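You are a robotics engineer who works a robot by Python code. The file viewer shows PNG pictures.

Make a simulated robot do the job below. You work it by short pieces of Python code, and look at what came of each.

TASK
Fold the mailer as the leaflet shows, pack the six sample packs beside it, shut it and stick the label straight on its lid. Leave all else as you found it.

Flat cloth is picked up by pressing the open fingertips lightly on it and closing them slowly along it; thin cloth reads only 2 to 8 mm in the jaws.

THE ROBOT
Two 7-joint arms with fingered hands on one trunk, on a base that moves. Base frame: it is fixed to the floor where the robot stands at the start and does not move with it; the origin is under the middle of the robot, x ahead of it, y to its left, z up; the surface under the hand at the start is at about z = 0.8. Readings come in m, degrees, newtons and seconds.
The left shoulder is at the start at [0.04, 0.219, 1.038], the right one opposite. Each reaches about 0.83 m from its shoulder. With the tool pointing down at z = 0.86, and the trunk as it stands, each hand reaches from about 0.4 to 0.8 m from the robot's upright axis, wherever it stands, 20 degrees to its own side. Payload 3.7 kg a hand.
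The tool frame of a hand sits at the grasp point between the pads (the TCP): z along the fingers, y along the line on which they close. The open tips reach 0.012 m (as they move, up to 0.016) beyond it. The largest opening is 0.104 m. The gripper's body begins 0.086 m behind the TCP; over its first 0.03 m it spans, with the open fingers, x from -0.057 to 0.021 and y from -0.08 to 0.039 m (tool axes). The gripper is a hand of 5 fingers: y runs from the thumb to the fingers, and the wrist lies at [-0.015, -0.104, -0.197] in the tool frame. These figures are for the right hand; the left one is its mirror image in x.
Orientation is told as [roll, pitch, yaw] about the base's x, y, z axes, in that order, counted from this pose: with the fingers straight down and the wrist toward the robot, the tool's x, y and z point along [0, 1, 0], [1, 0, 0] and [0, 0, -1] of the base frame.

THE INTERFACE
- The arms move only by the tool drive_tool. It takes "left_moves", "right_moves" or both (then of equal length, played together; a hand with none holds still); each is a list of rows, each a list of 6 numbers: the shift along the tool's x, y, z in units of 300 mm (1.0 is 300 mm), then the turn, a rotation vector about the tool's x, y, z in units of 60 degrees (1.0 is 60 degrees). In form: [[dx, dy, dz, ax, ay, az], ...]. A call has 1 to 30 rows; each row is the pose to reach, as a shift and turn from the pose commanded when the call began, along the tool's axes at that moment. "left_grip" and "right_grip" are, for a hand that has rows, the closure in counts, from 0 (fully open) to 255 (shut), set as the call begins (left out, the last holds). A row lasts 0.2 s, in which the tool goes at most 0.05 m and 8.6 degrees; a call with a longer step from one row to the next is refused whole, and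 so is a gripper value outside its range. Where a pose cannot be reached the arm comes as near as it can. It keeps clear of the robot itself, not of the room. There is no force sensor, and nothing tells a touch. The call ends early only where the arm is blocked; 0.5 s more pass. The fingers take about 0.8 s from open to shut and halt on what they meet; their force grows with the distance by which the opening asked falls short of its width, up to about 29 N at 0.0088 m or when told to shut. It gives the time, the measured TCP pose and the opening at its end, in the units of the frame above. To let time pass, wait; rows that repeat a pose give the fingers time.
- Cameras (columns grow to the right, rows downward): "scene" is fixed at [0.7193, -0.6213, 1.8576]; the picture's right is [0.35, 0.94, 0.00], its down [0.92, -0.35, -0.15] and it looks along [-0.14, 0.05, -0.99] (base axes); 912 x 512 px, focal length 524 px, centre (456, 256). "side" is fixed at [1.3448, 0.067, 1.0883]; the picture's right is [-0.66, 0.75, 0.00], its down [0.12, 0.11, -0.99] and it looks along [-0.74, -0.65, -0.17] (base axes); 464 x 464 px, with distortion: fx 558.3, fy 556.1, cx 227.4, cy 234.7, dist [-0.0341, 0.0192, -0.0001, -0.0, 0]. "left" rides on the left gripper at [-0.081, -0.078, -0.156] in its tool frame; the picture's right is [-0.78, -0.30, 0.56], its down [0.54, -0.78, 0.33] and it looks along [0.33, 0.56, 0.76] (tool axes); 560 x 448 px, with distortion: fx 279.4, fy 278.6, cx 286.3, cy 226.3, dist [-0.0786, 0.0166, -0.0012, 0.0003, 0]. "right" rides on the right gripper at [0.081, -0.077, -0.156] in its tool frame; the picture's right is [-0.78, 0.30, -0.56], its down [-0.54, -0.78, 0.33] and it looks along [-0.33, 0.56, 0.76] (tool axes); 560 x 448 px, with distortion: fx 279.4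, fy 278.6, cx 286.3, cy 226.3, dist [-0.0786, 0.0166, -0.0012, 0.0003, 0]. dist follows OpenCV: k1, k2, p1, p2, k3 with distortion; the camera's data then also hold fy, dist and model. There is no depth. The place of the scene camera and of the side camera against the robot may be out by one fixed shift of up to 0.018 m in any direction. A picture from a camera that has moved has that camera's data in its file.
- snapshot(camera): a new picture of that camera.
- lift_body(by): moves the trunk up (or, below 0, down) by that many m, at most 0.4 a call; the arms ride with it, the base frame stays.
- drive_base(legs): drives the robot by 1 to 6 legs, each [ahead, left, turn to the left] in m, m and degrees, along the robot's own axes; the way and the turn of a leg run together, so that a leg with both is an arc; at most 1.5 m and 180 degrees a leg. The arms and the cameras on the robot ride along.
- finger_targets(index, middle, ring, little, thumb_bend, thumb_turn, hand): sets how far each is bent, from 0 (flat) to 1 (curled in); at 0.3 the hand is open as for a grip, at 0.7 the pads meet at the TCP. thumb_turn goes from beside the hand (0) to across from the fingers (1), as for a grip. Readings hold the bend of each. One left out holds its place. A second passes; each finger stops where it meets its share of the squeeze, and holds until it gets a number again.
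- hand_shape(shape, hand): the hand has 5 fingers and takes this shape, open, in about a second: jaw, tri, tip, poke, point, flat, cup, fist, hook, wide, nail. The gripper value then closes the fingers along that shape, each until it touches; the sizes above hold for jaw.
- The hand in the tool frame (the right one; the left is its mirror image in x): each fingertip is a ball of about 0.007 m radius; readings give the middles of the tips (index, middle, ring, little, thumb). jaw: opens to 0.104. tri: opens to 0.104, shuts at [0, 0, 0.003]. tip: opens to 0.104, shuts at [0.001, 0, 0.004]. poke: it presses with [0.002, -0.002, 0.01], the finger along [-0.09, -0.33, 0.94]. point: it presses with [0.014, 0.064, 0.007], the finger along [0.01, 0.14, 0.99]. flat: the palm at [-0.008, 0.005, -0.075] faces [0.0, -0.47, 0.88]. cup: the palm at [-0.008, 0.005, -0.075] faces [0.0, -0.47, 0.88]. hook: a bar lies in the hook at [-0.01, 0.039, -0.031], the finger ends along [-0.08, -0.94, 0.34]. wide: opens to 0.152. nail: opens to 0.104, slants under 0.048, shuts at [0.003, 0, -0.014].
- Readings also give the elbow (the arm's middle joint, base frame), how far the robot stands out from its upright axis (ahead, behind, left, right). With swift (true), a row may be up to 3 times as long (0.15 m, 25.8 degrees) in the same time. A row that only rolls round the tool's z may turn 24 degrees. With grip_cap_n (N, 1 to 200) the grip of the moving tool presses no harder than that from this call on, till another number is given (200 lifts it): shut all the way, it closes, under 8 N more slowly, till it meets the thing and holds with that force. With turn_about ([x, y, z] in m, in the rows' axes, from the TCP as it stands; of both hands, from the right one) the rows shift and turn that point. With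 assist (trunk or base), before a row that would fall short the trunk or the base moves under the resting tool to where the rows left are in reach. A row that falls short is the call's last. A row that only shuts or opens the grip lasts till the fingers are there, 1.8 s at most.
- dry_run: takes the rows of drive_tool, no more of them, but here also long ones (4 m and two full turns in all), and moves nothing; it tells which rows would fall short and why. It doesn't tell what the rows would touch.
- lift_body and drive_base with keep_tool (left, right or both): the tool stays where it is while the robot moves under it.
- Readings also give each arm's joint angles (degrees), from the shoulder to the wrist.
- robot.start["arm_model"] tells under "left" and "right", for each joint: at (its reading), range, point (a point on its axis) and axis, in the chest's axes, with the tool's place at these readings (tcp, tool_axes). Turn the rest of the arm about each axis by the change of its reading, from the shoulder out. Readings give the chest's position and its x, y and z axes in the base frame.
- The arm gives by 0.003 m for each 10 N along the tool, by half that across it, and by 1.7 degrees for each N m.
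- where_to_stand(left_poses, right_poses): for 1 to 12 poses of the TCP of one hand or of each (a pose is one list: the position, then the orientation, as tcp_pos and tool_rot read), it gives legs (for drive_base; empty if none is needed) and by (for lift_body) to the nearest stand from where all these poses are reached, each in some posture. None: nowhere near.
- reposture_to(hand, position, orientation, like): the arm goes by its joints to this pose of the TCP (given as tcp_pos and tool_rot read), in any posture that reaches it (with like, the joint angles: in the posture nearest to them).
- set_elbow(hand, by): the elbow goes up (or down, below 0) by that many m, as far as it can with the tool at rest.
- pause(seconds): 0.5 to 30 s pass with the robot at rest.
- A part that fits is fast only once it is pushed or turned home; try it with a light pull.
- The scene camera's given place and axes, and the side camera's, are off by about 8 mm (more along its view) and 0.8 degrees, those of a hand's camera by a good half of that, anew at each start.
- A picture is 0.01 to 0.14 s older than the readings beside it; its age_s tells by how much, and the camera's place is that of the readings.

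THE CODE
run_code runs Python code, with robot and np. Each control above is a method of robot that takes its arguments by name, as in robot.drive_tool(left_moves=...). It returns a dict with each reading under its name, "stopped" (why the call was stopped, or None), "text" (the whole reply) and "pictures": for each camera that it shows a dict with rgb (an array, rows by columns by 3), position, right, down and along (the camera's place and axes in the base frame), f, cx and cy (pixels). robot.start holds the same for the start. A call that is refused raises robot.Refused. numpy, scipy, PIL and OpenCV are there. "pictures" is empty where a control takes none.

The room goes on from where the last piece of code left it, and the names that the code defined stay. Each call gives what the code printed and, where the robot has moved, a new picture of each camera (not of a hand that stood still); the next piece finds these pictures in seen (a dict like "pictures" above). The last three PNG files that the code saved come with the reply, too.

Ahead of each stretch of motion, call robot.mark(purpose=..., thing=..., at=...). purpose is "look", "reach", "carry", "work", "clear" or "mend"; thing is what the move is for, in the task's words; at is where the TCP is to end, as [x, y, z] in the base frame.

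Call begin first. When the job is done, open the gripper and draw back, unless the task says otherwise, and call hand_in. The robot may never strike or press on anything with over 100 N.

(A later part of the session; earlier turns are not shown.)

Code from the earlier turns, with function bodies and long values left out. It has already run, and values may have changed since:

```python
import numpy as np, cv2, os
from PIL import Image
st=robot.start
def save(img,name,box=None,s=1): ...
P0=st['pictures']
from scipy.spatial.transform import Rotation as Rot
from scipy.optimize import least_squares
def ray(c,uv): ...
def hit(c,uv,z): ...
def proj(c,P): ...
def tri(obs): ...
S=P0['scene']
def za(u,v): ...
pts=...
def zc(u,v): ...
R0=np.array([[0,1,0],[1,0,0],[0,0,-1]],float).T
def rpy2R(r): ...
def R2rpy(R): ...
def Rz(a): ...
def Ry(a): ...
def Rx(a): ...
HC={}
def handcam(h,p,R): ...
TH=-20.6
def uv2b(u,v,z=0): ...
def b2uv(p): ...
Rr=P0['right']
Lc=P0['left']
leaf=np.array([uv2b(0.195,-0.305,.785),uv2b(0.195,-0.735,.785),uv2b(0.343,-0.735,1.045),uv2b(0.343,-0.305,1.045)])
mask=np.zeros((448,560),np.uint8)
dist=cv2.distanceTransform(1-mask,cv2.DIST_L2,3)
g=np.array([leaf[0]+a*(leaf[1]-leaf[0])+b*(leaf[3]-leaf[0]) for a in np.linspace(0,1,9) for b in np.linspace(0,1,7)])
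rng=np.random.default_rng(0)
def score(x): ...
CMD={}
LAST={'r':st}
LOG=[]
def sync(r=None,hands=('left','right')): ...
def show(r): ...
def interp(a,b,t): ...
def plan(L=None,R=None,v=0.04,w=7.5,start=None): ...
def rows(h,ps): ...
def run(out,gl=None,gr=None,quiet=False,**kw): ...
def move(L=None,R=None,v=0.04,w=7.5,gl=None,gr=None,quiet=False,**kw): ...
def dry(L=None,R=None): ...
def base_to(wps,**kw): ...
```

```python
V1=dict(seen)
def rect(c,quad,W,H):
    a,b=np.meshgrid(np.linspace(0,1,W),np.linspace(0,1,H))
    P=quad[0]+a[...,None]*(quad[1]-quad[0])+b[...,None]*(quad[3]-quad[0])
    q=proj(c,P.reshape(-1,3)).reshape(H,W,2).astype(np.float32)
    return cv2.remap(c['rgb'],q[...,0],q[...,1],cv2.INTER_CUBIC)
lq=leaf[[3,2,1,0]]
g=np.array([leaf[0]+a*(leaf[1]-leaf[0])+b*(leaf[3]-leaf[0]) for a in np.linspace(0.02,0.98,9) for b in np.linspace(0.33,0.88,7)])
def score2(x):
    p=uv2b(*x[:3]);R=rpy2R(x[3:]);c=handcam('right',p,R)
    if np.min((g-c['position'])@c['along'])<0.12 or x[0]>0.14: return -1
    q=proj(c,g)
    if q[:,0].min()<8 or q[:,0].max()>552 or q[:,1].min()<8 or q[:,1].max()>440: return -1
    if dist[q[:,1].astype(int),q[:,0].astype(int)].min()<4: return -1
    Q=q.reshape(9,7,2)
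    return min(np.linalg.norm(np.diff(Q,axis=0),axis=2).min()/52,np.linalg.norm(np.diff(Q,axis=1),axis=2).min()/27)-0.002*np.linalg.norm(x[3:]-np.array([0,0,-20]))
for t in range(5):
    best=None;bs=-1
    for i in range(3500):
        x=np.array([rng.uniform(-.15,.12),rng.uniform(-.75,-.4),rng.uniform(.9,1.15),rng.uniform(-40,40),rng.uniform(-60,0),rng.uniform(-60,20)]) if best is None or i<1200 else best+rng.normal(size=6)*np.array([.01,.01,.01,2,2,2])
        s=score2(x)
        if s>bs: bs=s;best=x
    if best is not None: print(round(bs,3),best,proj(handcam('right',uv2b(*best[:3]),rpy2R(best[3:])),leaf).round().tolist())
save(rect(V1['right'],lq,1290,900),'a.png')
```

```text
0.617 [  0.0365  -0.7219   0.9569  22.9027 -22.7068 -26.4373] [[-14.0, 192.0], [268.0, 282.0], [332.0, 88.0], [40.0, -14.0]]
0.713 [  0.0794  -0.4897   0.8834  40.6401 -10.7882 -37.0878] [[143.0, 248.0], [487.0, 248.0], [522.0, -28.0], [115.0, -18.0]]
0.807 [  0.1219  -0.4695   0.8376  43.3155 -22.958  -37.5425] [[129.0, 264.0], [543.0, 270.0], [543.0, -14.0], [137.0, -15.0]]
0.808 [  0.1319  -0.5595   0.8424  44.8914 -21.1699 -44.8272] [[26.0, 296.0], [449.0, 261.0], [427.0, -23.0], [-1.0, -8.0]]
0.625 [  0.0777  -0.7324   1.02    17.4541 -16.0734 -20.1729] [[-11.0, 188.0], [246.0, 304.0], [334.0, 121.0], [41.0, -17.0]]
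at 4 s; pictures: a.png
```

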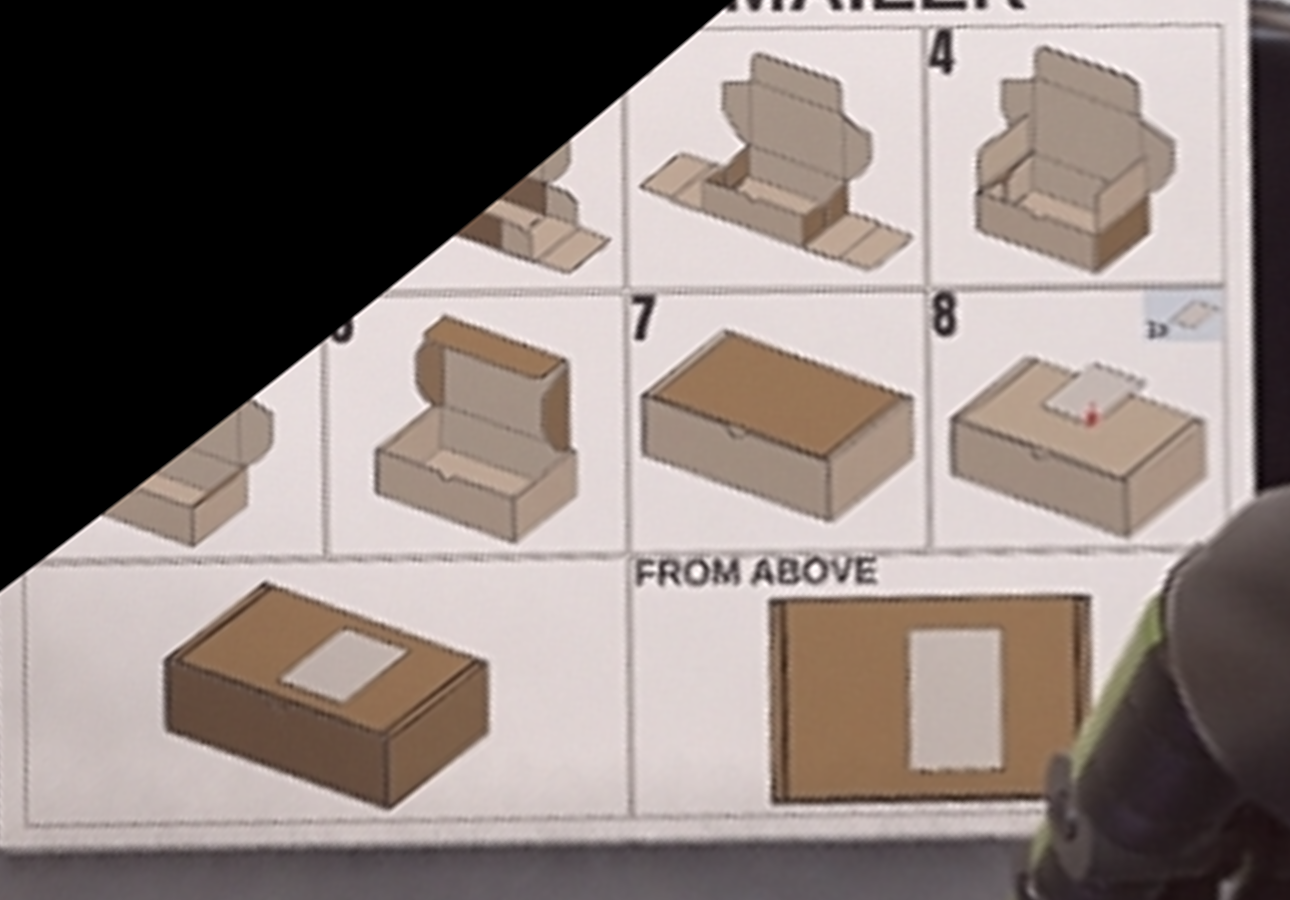

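```python
tp=(uv2b(0.06,-0.62,0.98),rpy2R([18,-20,-22]))
print(proj(handcam('right',*tp),leaf).round().tolist())
robot.mark(purpose='look',thing='leaflet',at=tp[0].tolist())
r=move(R=[tp])
V2=r['pictures'] if r['pictures'] else None
c=robot.snapshot(camera='right')['pictures']['right']
lq2=lq.copy();lq2[0]+=(lq[0]-lq[3])*0.12;lq2[1]+=(lq[1]-lq[2])*0.12
save(rect(c,lq2,1290,1000),'a.png')
```

```text
[[48.0, 207.0], [320.0, 318.0], [406.0, 135.0], [119.0, 1.0]]
t 6.1 stopped None base [-0.3963, -0.057, -20.7] chest z 1.0366
  left uv [ 0.1763 -0.2012  0.8905] rpy [0.0, 0.1, -20.9] err uv mm [ 0.1 -0.1 -0.2] deg 0.0 w 0.1037 q [63.1, 3.0, -45.7, 96.2, 22.0, -111.7, 50.5] elb [-0.02  0.03  0.91]
  right uv [ 0.0596 -0.6199  0.982 ] rpy [17.7, -20.0, -22.0] err uv mm [-0.4  0.1  2. ] deg 0.3 w 0.1036 q [53.5, 113.8, -49.0, 117.0, 117.3, -31.1, 5.5] elb [-0.39 -0.71  1.11]
at 6 s; pictures: scene, right, side, a.png
```

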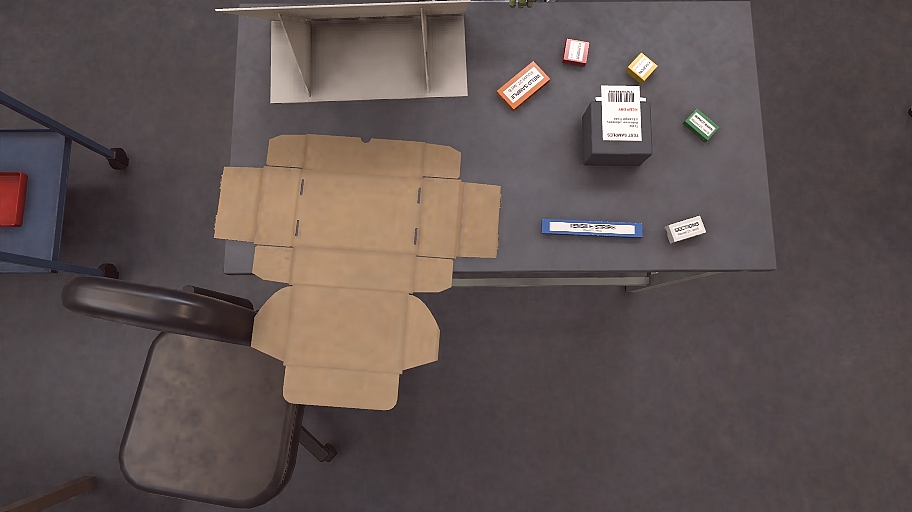

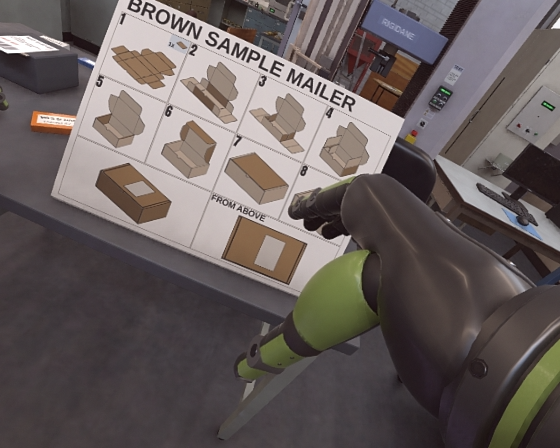

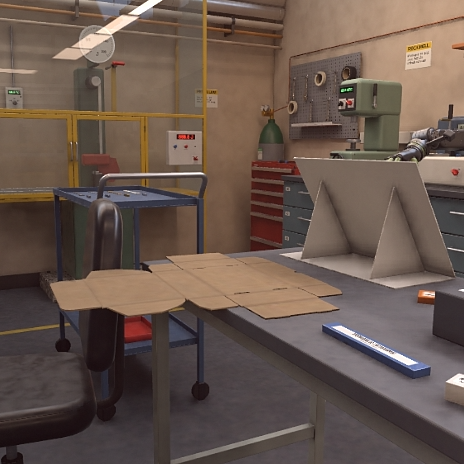

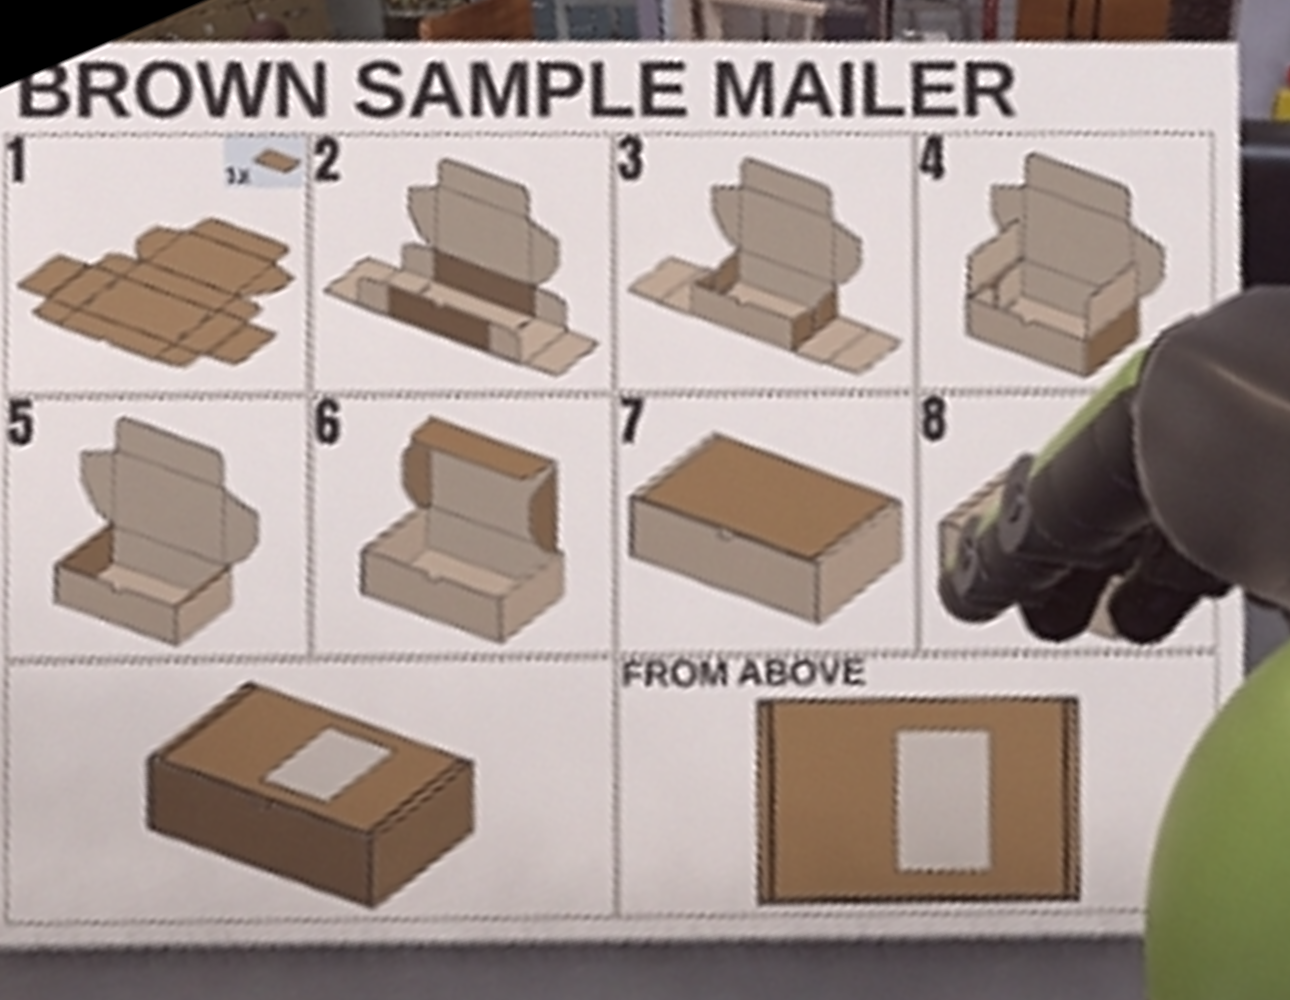

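```python
V2=dict(seen);V2['right']=c
def zoom(c,box,s,name=None,pts=None,lines=None,step=None,gain=1.0):
    img=c['rgb'] if isinstance(c,dict) else c
    x0,y0,x1,y1=box;im=cv2.resize(img[y0:y1,x0:x1],None,fx=s,fy=s,interpolation=cv2.INTER_CUBIC)
    im=np.clip(im.astype(float)*gain,0,255).astype(np.uint8)
    f=lambda q:(int(round(((q[0]-x0+.5)*s-.5)*8)),int(round(((q[1]-y0+.5)*s-.5)*8)))
    if lines is not None:
        for ln in lines:
            for a,b in zip(ln[:-1],ln[1:]):
                if np.abs(np.r_[a,b]).max()<3000: cv2.line(im,f(a),f(b),(0,255,255),1,cv2.LINE_AA,3)
    if pts is not None:
        for q in pts:
            if np.abs(q).max()<3000: cv2.circle(im,f(q),24,(255,0,0),1,cv2.LINE_AA,3)
    step=step or (20 if s>=3 else 50)
    for x in range((x0//step+1)*step,x1,step):
        X=int((x-x0+.5)*s);cv2.line(im,(X,0),(X,8),(255,255,0),1);cv2.putText(im,str(x),(X-12,20),0,0.4,(255,255,0),1)
    for y in range((y0//step+1)*step,y1,step):
        Y=int((y-y0+.5)*s);cv2.line(im,(0,Y),(8,Y),(255,255,0),1);cv2.putText(im,str(y),(10,Y+4),0,0.4,(255,255,0),1)
    if name: Image.fromarray(im).save(name)
    return im
def avg(cam,n=6):
    cs=[robot.snapshot(camera=cam)['pictures'][cam] for i in range(n)]
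    c=dict(cs[-1]);c['rgb']=np.mean([x['rgb'] for x in cs],0).round().astype(np.uint8);return c
S1=avg('scene');D1=avg('side')
zoom(S1,(480,25,730,255),6,'a.png');zoom(D1,(260,140,464,420),5,'b.png');zoom(V1['left'],(120,0,480,260),4,'c.png')
```

```text
at 6 s; pictures: a.png, b.png, c.png
```

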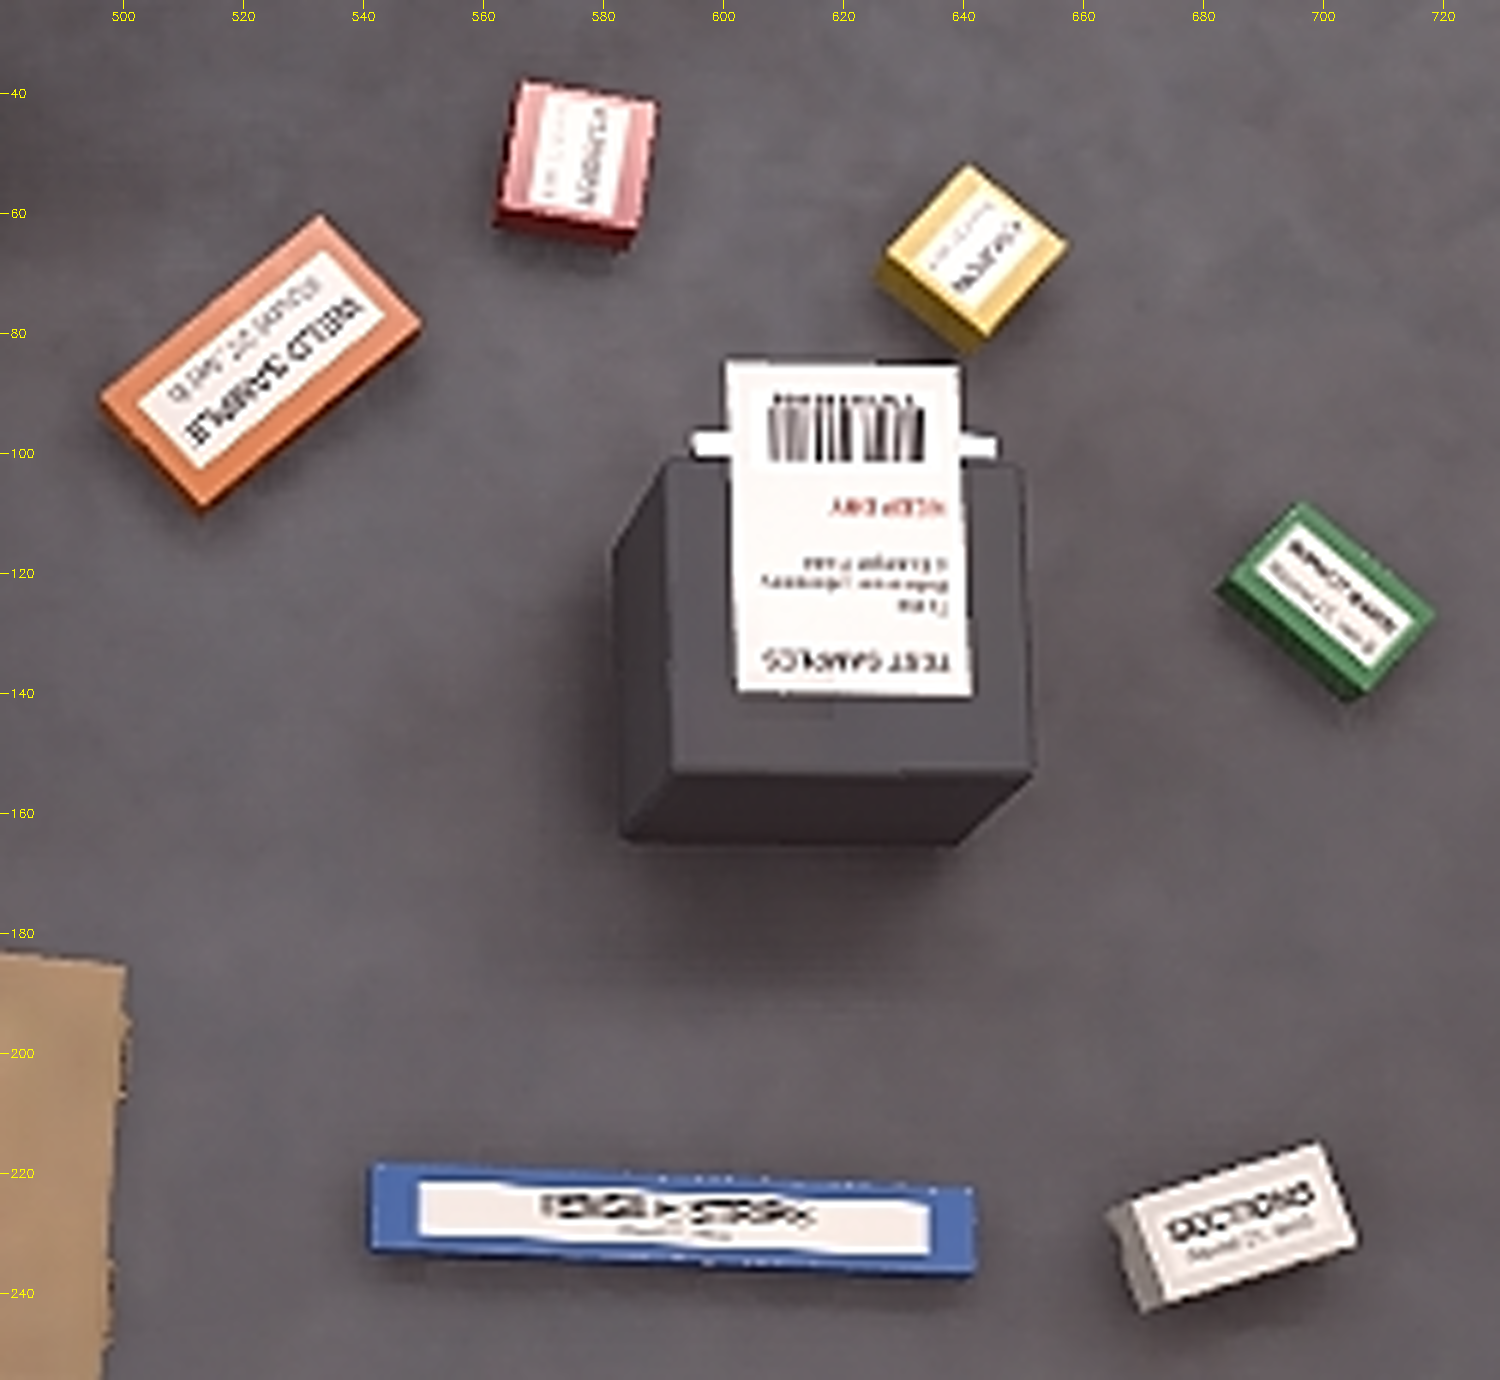

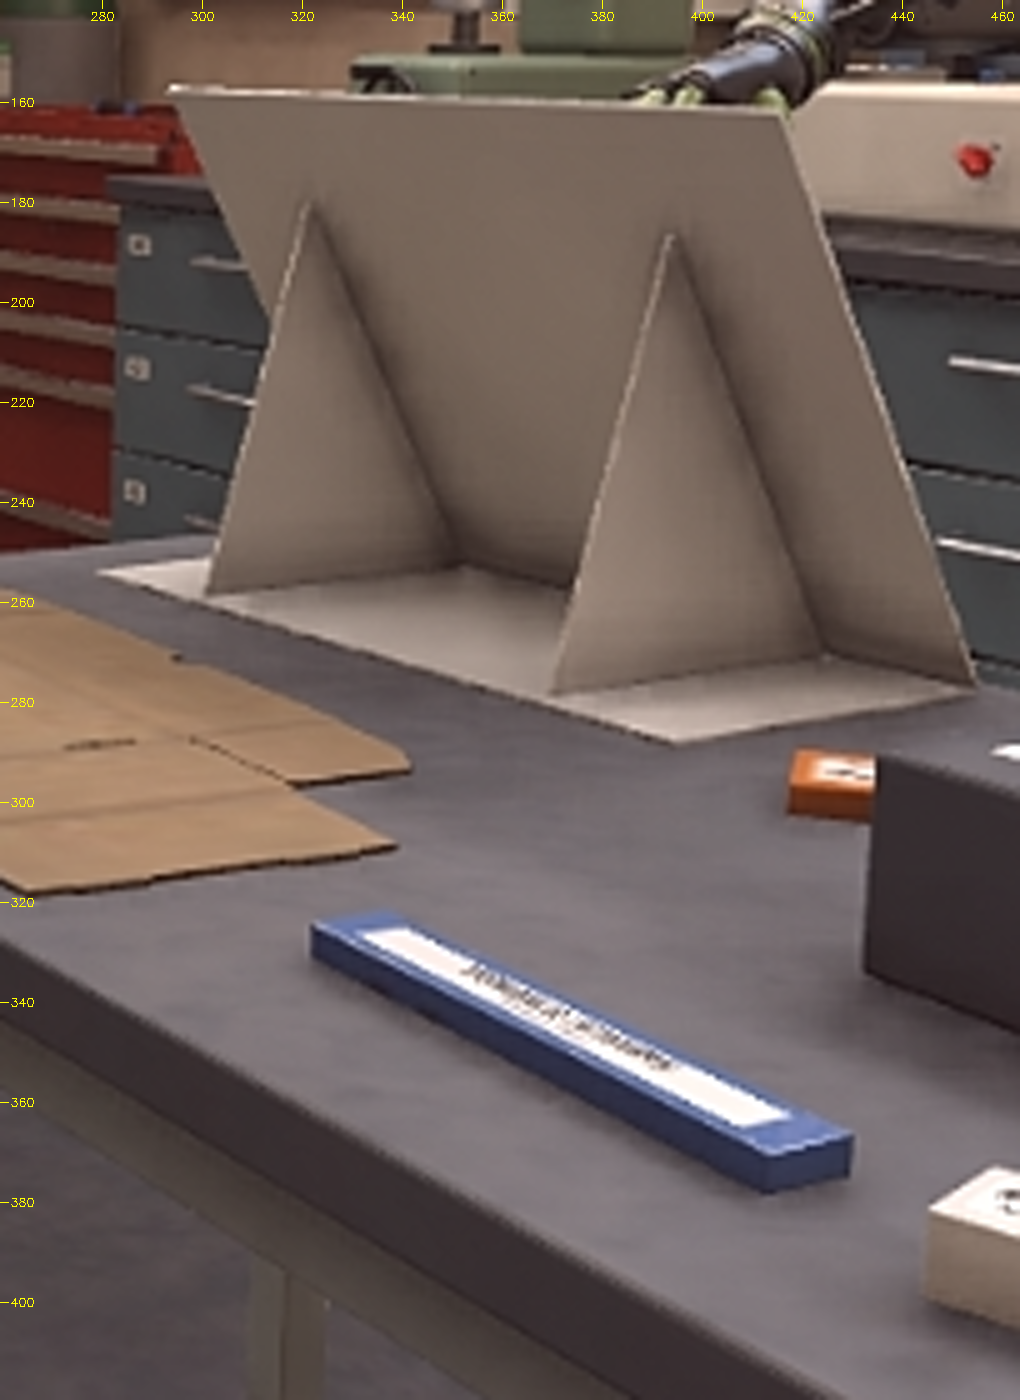

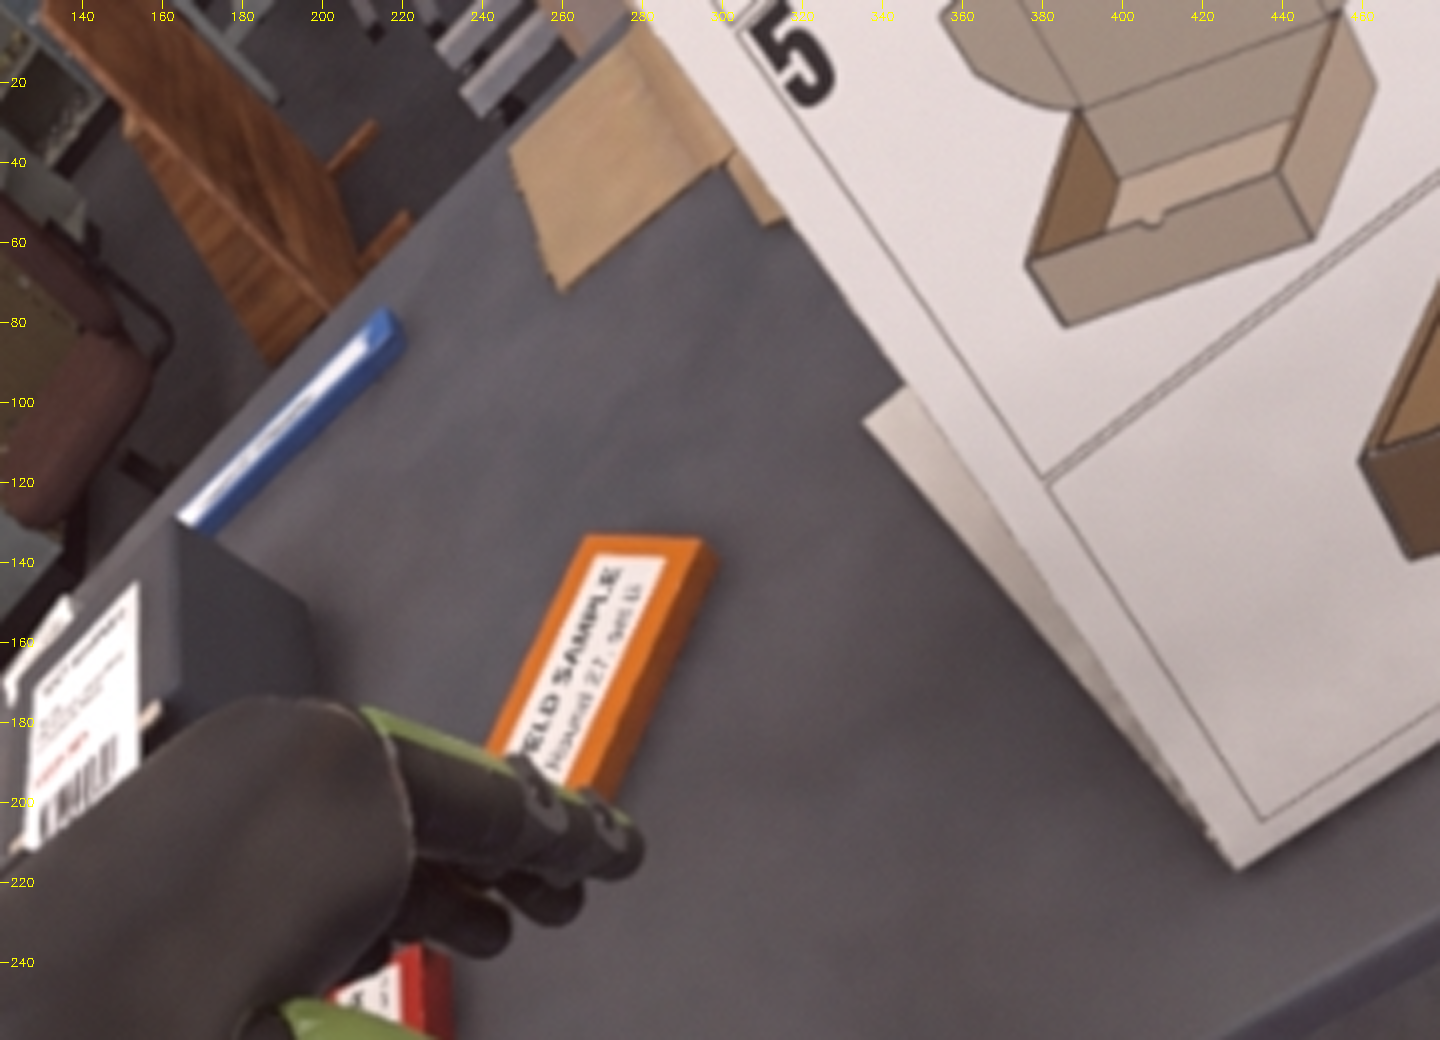

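```python
def Z(x0,y0,s): return lambda X,Y:(x0+(X+.5)/s-.5,y0+(Y+.5)/s-.5)
a=Z(480,25,6);b=Z(0,0,2.5);cL=Z(120,0,4);d=Z(260,140,5)
VIEWS={'S':('scene',S1),'D':('side',D1),'r0':('right',P0['right']),'l0':('left',P0['left']),'l1':('left',V1['left']),'r1':('right',V1['right']),'r2':('right',V2['right'])}
OBS=[]
def add(view,f,**k):
    for n,q in k.items(): OBS.append((view,n,np.array(f(*q))))
idn=lambda x,y:(x,y)
add('S',a,O1=(321,215),O2=(421,321),O3=(203,506),O4=(100,397),OL1=(324,250),OL2=(384,314),OL3=(199,470),OL4=(137,405),La=(726,361),Lb=(960,365),Lc=(972,696),Ld=(738,690),Ba=(419,1181),Bb=(930,1203),Bc=(930,1254),Bd=(419,1234),B1=(372,1163),B2=(974,1189),B3=(976,1273),B4=(372,1249),G1=(1301,502),G2=(1435,614),G3=(1365,692),G4=(1231,579),GL1=(1291,526),GL2=(1412,624),GL3=(1370,668),GL4=(1254,568),W1=(1320,1142),W2=(1360,1243),W3=(1165,1302),W4=(1125,1202),e3=(126,966))
add('S',za,e1=(96,267),e2=(57,551),e4=(1186,632))
add('S',Z(200,0,3),sb1=(211,309),sb2=(803,287),top1=(45,30))
add('S',idn,FR=(776,269))
add('r0',b,O2=(188,657),O3=(451,701),O4=(431,826),O1=(143,799),OL2=(201,686),OL3=(431,723),OL4=(416,800),OL1=(177,773),Lc=(317,128),Ld=(417,261),La=(152,340),Lb=(22,171),Bb=(527,173),Bc=(546,172),Bd=(693,379),Ba=(677,387),W3=(500,68),W4=(471,87),e3=(693,571),sb2=(526,919))
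add('l0',b,W2=(808,294),W3=(936,203),W4=(972,246),W1=(838,346),G3=(793,730),G4=(919,845),G1=(843,933),G2=(735,808),GL3=(785,753),GL4=(891,852),GL1=(848,906),GL2=(751,802),Bc=(1138,163),Bb=(1148,196),Lc=(1311,480),FR=(612,332))
add('l1',cL,O3=(586,535),O4=(702,540),OL3=(596,555),OL4=(667,558),e3=(562,291),e4=(510,149),sb2=(863,423),lbl=(1238,870),Ld=(138,582),Lc=(36,680))
add('D',d,sb1=(97,573),sb2=(677,742),e3=(398,845),e4=(22,888),B4=(311,923),B1=(392,911),B2=(853,1136),B3=(767,1153),Bd=(361,931),Ba=(400,927),Bb=(791,1114),Bc=(750,1125),W3=(930,1209),W4=(995,1166),top1=(169,90),lbl=(976,685))
add('D',zc,e1=(660,459),e2=(498,469))
add('r1',idn,lbl=(115.5,60),top1=(473,79));add('r2',idn,lbl=(51,199),top1=(403,118))
CAL={k:np.zeros(6) for k in('scene','side','left','right')}
def fix(name,c,x=None):
    x=CAL[name] if x is None else x
    M=np.stack([c['right'],c['down'],c['along']],1);U,_,Vt=np.linalg.svd(M);M=U@Vt
    M2=M@Rot.from_rotvec(x[3:]).as_matrix();c=dict(c)
    c.update(position=np.array(c['position'])+M@x[:3],right=M2[:,0],down=M2[:,1],along=M2[:,2]);return c
KNOWN=[]
FLAT=[['O1','O2','O3','O4','OL1','OL2','OL3','OL4'],['Ba','Bb','Bc','Bd','B1','B2','B3','B4'],['G1','G2','G3','G4','GL1','GL2','GL3','GL4'],['W1','W2','W3','W4'],['sb1','sb2'],['La','Lb'],['Lc','Ld']]
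def bundle():
    names=sorted({o[1] for o in OBS});X0=[]
    for n in names:
        ob=[(fix(*VIEWS[v]),q) for v,m,q in OBS if m==n]
        X0.append(tri(ob)[0] if len(ob)>1 else hit(*ob[0],0.81))
    ks=list(CAL);idx={n:i for i,n in enumerate(names)}
    def res(x):
        P=x[24:].reshape(-1,3);out=[]
        for v,(k,c) in VIEWS.items():
            cc=fix(k,c,x[6*ks.index(k):][:6]);o=[(idx[m],q) for w,m,q in OBS if w==v]
            if o: out.append(((proj(cc,P[[i for i,q in o]])-np.array([q for i,q in o]))/0.6).ravel())
        for k,c,p,q,sg in KNOWN: out.append(((proj(fix(k,c,x[6*ks.index(k):][:6]),p)-q)/sg).ravel())
        for i,k in enumerate(ks):
            s=np.r_[[.011]*3,[.012]*3] if i<2 else np.r_[[.003]*3,[.007]*3]
            out.append(x[6*i:6*i+6]/s)
        for f in FLAT:
            z=P[[idx[n] for n in f],2];out.append((z-z.mean())/0.0005)
        return np.concatenate(out)
    s=least_squares(res,np.r_[np.concatenate([CAL[k] for k in ks]),np.ravel(X0)],loss='soft_l1',f_scale=2,x_scale=0.01)
    for i,k in enumerate(ks): CAL[k]=s.x[6*i:6*i+6];print(k,(CAL[k][:3]*1000).round(1),np.degrees(CAL[k][3:]).round(2))
    P={n:s.x[24:].reshape(-1,3)[i] for n,i in idx.items()}
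    for v,m,q in OBS:
        e=proj(fix(*VIEWS[v]),P[m])[0]-q
        if np.linalg.norm(e)>1.3: print('res',v,m,e.round(1))
    return P
PT=bundle()
for n,p in PT.items(): print(n,b2uv(p))
for h in('left','right'):
    c=fix(h,P0[h]);R=rpy2R(st[h+'_tool_rot']);print(h,proj(c,np.array(st[h+'_tcp_pos'])+np.array(st[h+'_fingertips'])@R.T).round(1).tolist())
```

```text
scene [-7.4 -1.1 -2.7] [-0.69  0.49  0.72]
side [-2.4 -5.4 -1.6] [ 0.52  0.02 -0.42]
left [ 1.5  2.  -2. ] [ 0.6  -0.43 -0.32]
right [ 0.7 -1.3 -1.2] [ 0.59  0.07 -0.47]
res r2 top1 [0.3 1.6]
B1 [ 0.6646 -0.1502  0.8123]
B2 [0.6775 0.0544 0.8121]
B3 [0.7067 0.0527 0.8123]
B4 [ 0.6953 -0.152   0.8123]
Ba [ 0.6723 -0.1349  0.8124]
Bb [0.6828 0.0386 0.8125]
Bc [0.6998 0.0377 0.8127]
Bd [ 0.6891 -0.1355  0.8126]
FR [0.7738 0.3293 0.7983]
G1 [0.4302 0.1873 0.8093]
G2 [0.4732 0.2304 0.8093]
G3 [0.5009 0.2036 0.8093]
G4 [0.4578 0.1586 0.8093]
GL1 [0.4388 0.1847 0.8093]
GL2 [0.4753 0.2229 0.8093]
GL3 [0.4924 0.2072 0.8093]
GL4 [0.4556 0.1682 0.8094]
La [ 0.4082 -0.0333  0.8747]
Lb [0.4102 0.0424 0.8745]
Lc [0.5245 0.0399 0.875 ]
Ld [ 0.5217 -0.0353  0.8747]
O1 [ 0.3199 -0.1569  0.8113]
O2 [ 0.3608 -0.122   0.8113]
O3 [ 0.4285 -0.2011  0.8113]
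O4 [ 0.387  -0.2366  0.8111]
OL1 [ 0.333  -0.1563  0.8113]
OL2 [ 0.3577 -0.1344  0.8113]
OL3 [ 0.4153 -0.2024  0.8114]
OL4 [ 0.3898 -0.2238  0.8113]
W1 [0.663  0.1671 0.8221]
W2 [0.6997 0.1788 0.8224]
W3 [0.7184 0.1136 0.8224]
W4 [0.6842 0.1029 0.8223]
e1 [ 0.5432 -0.8078  0.8034]
e2 [ 0.6949 -0.82    0.8052]
e3 [ 0.5926 -0.2331  0.8026]
e4 [ 0.7447 -0.2457  0.8041]
lbl [ 0.1983 -0.3047  0.8053]
sb1 [ 0.4051 -0.7171  0.8029]
sb2 [ 0.3918 -0.298   0.8028]
top1 [ 0.3655 -0.7171  1.0675]
left [[276.6, 210.5], [260.6, 222.7], [242.0, 229.8], [212.9, 234.7], [321.8, 364.5]]
right [[297.2, 214.2], [311.3, 225.2], [330.7, 234.8], [358.8, 239.4], [247.1, 369.7]]
at 6 s; pictures: none, as the robot has not moved
```

```python
SC=fix('scene',S1);DC=fix('side',D1)
def ortho(c,u0,u1,v0,v1,z,ppm,name=None,F=None,gain=1.0,contrast=1.0):
    W=int((v1-v0)*ppm);H=int((u1-u0)*ppm)
    vv,uu=np.meshgrid(v0+(np.arange(W))/ppm,u0+(np.arange(H))/ppm)
    P=np.stack([uu,vv,np.full_like(uu,z)],-1).reshape(-1,3)
    P=P@Rz(TH).T if F is None else F(P)
    q=proj(c,P).reshape(H,W,2).astype(np.float32)
    im=cv2.remap(c['rgb'],q[...,0],q[...,1],cv2.INTER_CUBIC).astype(float)
    im=np.clip((im-im.mean())*contrast+im.mean()*gain,0,255).astype(np.uint8)
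    for t in np.arange(np.ceil(v0/.05)*.05,v1,.05):
        X=int(round((t-v0)*ppm));cv2.line(im,(X,0),(X,8),(255,255,0),1);cv2.putText(im,'%.2f'%t,(X-16,20),0,0.4,(255,255,0),1)
    for t in np.arange(np.ceil(u0/.05)*.05,u1,.05):
        Y=int(round((t-u0)*ppm));cv2.line(im,(0,Y),(8,Y),(255,255,0),1);cv2.putText(im,'%.2f'%t,(10,Y+4),0,0.4,(255,255,0),1)
    if name: Image.fromarray(im).save(name)
    return im
B={n:b2uv(hit(SC,za(*uv),0.803)) for n,uv in pts.items()}
for n in B: print(n,B[n])
cen=(B['b1']+B['b2']+B['b3']+B['b4'])/4
e=(B['b2']-B['b1'])+(B['b3']-B['b4'])+(B['k2']-B['k1'])+(B['l2']-B['l1'])+(B['e3']-B['e1'])+(B['e4']-B['e2'])
ang=np.degrees(np.arctan2(-e[0],e[1]));print(cen,ang)
F=lambda P:(P@Rz(ang).T+np.r_[cen[:2],0])@Rz(TH).T
ortho(SC,-0.2,0.45,-0.32,0.32,0.803,2000,'a.png',F,contrast=1.5)
zoom(DC,(40,235,350,330),5,'b.png')
for n,uv in [('NL',(238,4)),('NR',(750,2)),('FL',(224,273)),('FR',(776,269))]: print(n,b2uv(hit(SC,uv,.8)))
print(tri([(SC,(63,295)),(DC,zc(300,297))]))
```

```text
f1 [ 0.4754 -0.6376  0.803 ]
f2 [ 0.4964 -0.3883  0.803 ]
b1 [ 0.5515 -0.645   0.803 ]
b2 [ 0.5723 -0.395   0.803 ]
b3 [ 0.7353 -0.407   0.803 ]
b4 [ 0.715  -0.6593  0.803 ]
k1 [ 0.7922 -0.6625  0.803 ]
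k2 [ 0.8127 -0.4154  0.803 ]
l1 [ 0.9506 -0.6704  0.803 ]
l2 [ 0.9709 -0.4374  0.803 ]
e1 [ 0.5442 -0.8084  0.803 ]
e2 [ 0.6943 -0.8209  0.803 ]
e3 [ 0.5931 -0.2324  0.803 ]
e4 [ 0.7436 -0.245   0.803 ]
w1 [ 0.5441 -0.7247  0.803 ]
w2 [ 0.7068 -0.7384  0.803 ]
w3 [ 0.5787 -0.3144  0.803 ]
w4 [ 0.7425 -0.3281  0.803 ]
t1 [ 1.0262 -0.6465  0.803 ]
t2 [ 1.0422 -0.4657  0.803 ]
[ 0.6436 -0.5266  0.803 ] -4.826116996214665
NL [ 0.175  -0.7963  0.8   ]
NR [0.1811 0.3299 0.8   ]
FL [ 0.7675 -0.798   0.8   ]
FR [0.7742 0.3274 0.8   ]
(array([ 0.4101, -1.2332,  0.9467]), [0.0015, 0.0015])
at 6 s; pictures: a.png, b.png
```

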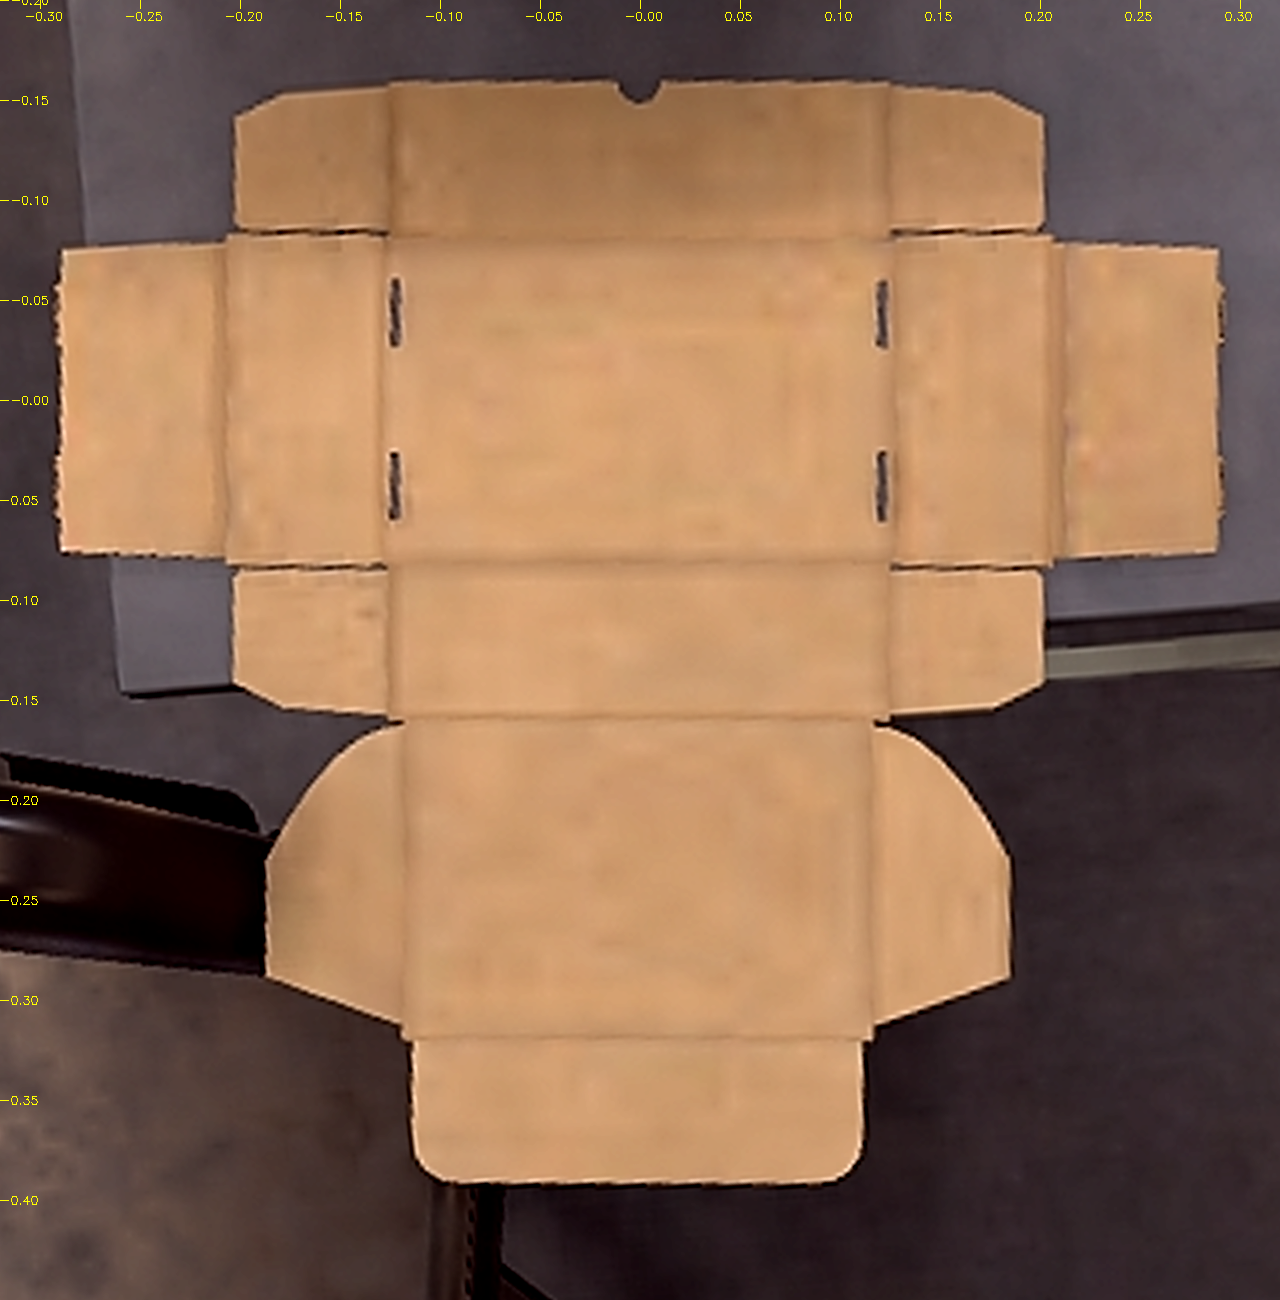

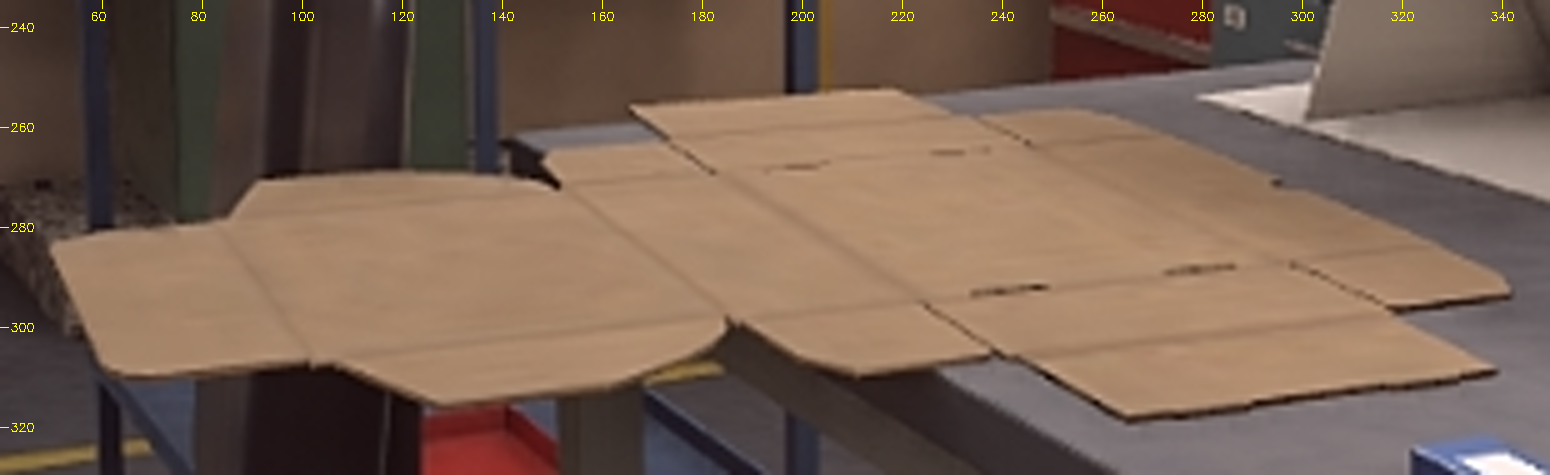

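```python
zoom(SC,(40,250,360,512),4,'a.png',gain=1.8)
zoom(DC,(0,170,230,464),4,'b.png',gain=1.8)
# floor positions of things around the route
l0=fix('left',P0['left']);r0=fix('right',P0['right'])
for n,c,uv in [('cab corner',l0,b(500,400)),('cab c2',l0,b(520,280)),('cab c3',l0,b(300,500)),('cab2',l0,b(460,212)),('chair wheel',l0,b(655,185)),('chair wheel',l0,b(742,105)),('table foot',l0,b(468,1060)),('table foot2',l0,b(270,1110)),('easel foot',r0,b(888,210)),('bench wheel',r0,b(938,292)),('machine',r0,b(830,420)),('cable',r0,b(790,380)),('wood',SC,(93,483)),('dark',SC,(910,112))]:
    print(n,b2uv(hit(c,uv,0.0)))
print('sag',b2uv(tri([(SC,za(960,918)),(DC,Z(40,235,5)(612,386))])[0]),b2uv(tri([(SC,za(951,1040)),(DC,Z(40,235,5)(445,403))])[0]),b2uv(tri([(SC,za(205,985)),(DC,Z(40,235,5)(259,182))])[0]))
r1=fix('right',V1['right'])
for uv in [(20,295),(45,330),(45,400),(28,447)]: print('base rim',b2uv(hit(r1,uv,0.2))-np.array([-0.3509,-0.1929,0]))
for uv in [(208,294),(52,58)]: print('foot',b2uv(hit(r1,uv,0.0)))
```

```text
cab corner [1.7845 1.5991 0.    ]
cab c2 [2.2957 1.6057 0.    ]
cab c3 [1.8421 2.8723 0.    ]
cab2 [3.0179 2.1248 0.    ]
chair wheel [2.3349 1.02   0.    ]
chair wheel [2.4506 0.7091 0.    ]
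table foot [0.093  1.3841 0.    ]
table foot2 [-0.1293  2.1277  0.    ]
easel foot [3.0608 0.1764 0.    ]
bench wheel [ 2.9905 -0.184   0.    ]
machine [ 1.9427 -0.2809  0.    ]
cable [ 1.9067 -0.1283  0.    ]
wood [ 1.3787 -1.551   0.    ]
dark [0.0996 1.3936 0.    ]
sag [ 0.8866 -0.3617  0.8021] [ 0.9465 -0.3667  0.8028] [ 0.9147 -0.7366  0.8031]
base rim [ 0.273  -0.0884  0.2   ]
base rim [ 0.2251 -0.1862  0.2   ]
base rim [ 0.0902 -0.2807  0.2   ]
base rim [-0.0006 -0.3071  0.2   ]
foot [ 0.2163 -0.7688  0.    ]
foot [0.7506 0.2912 0.    ]
at 6 s; pictures: a.png, b.png
```

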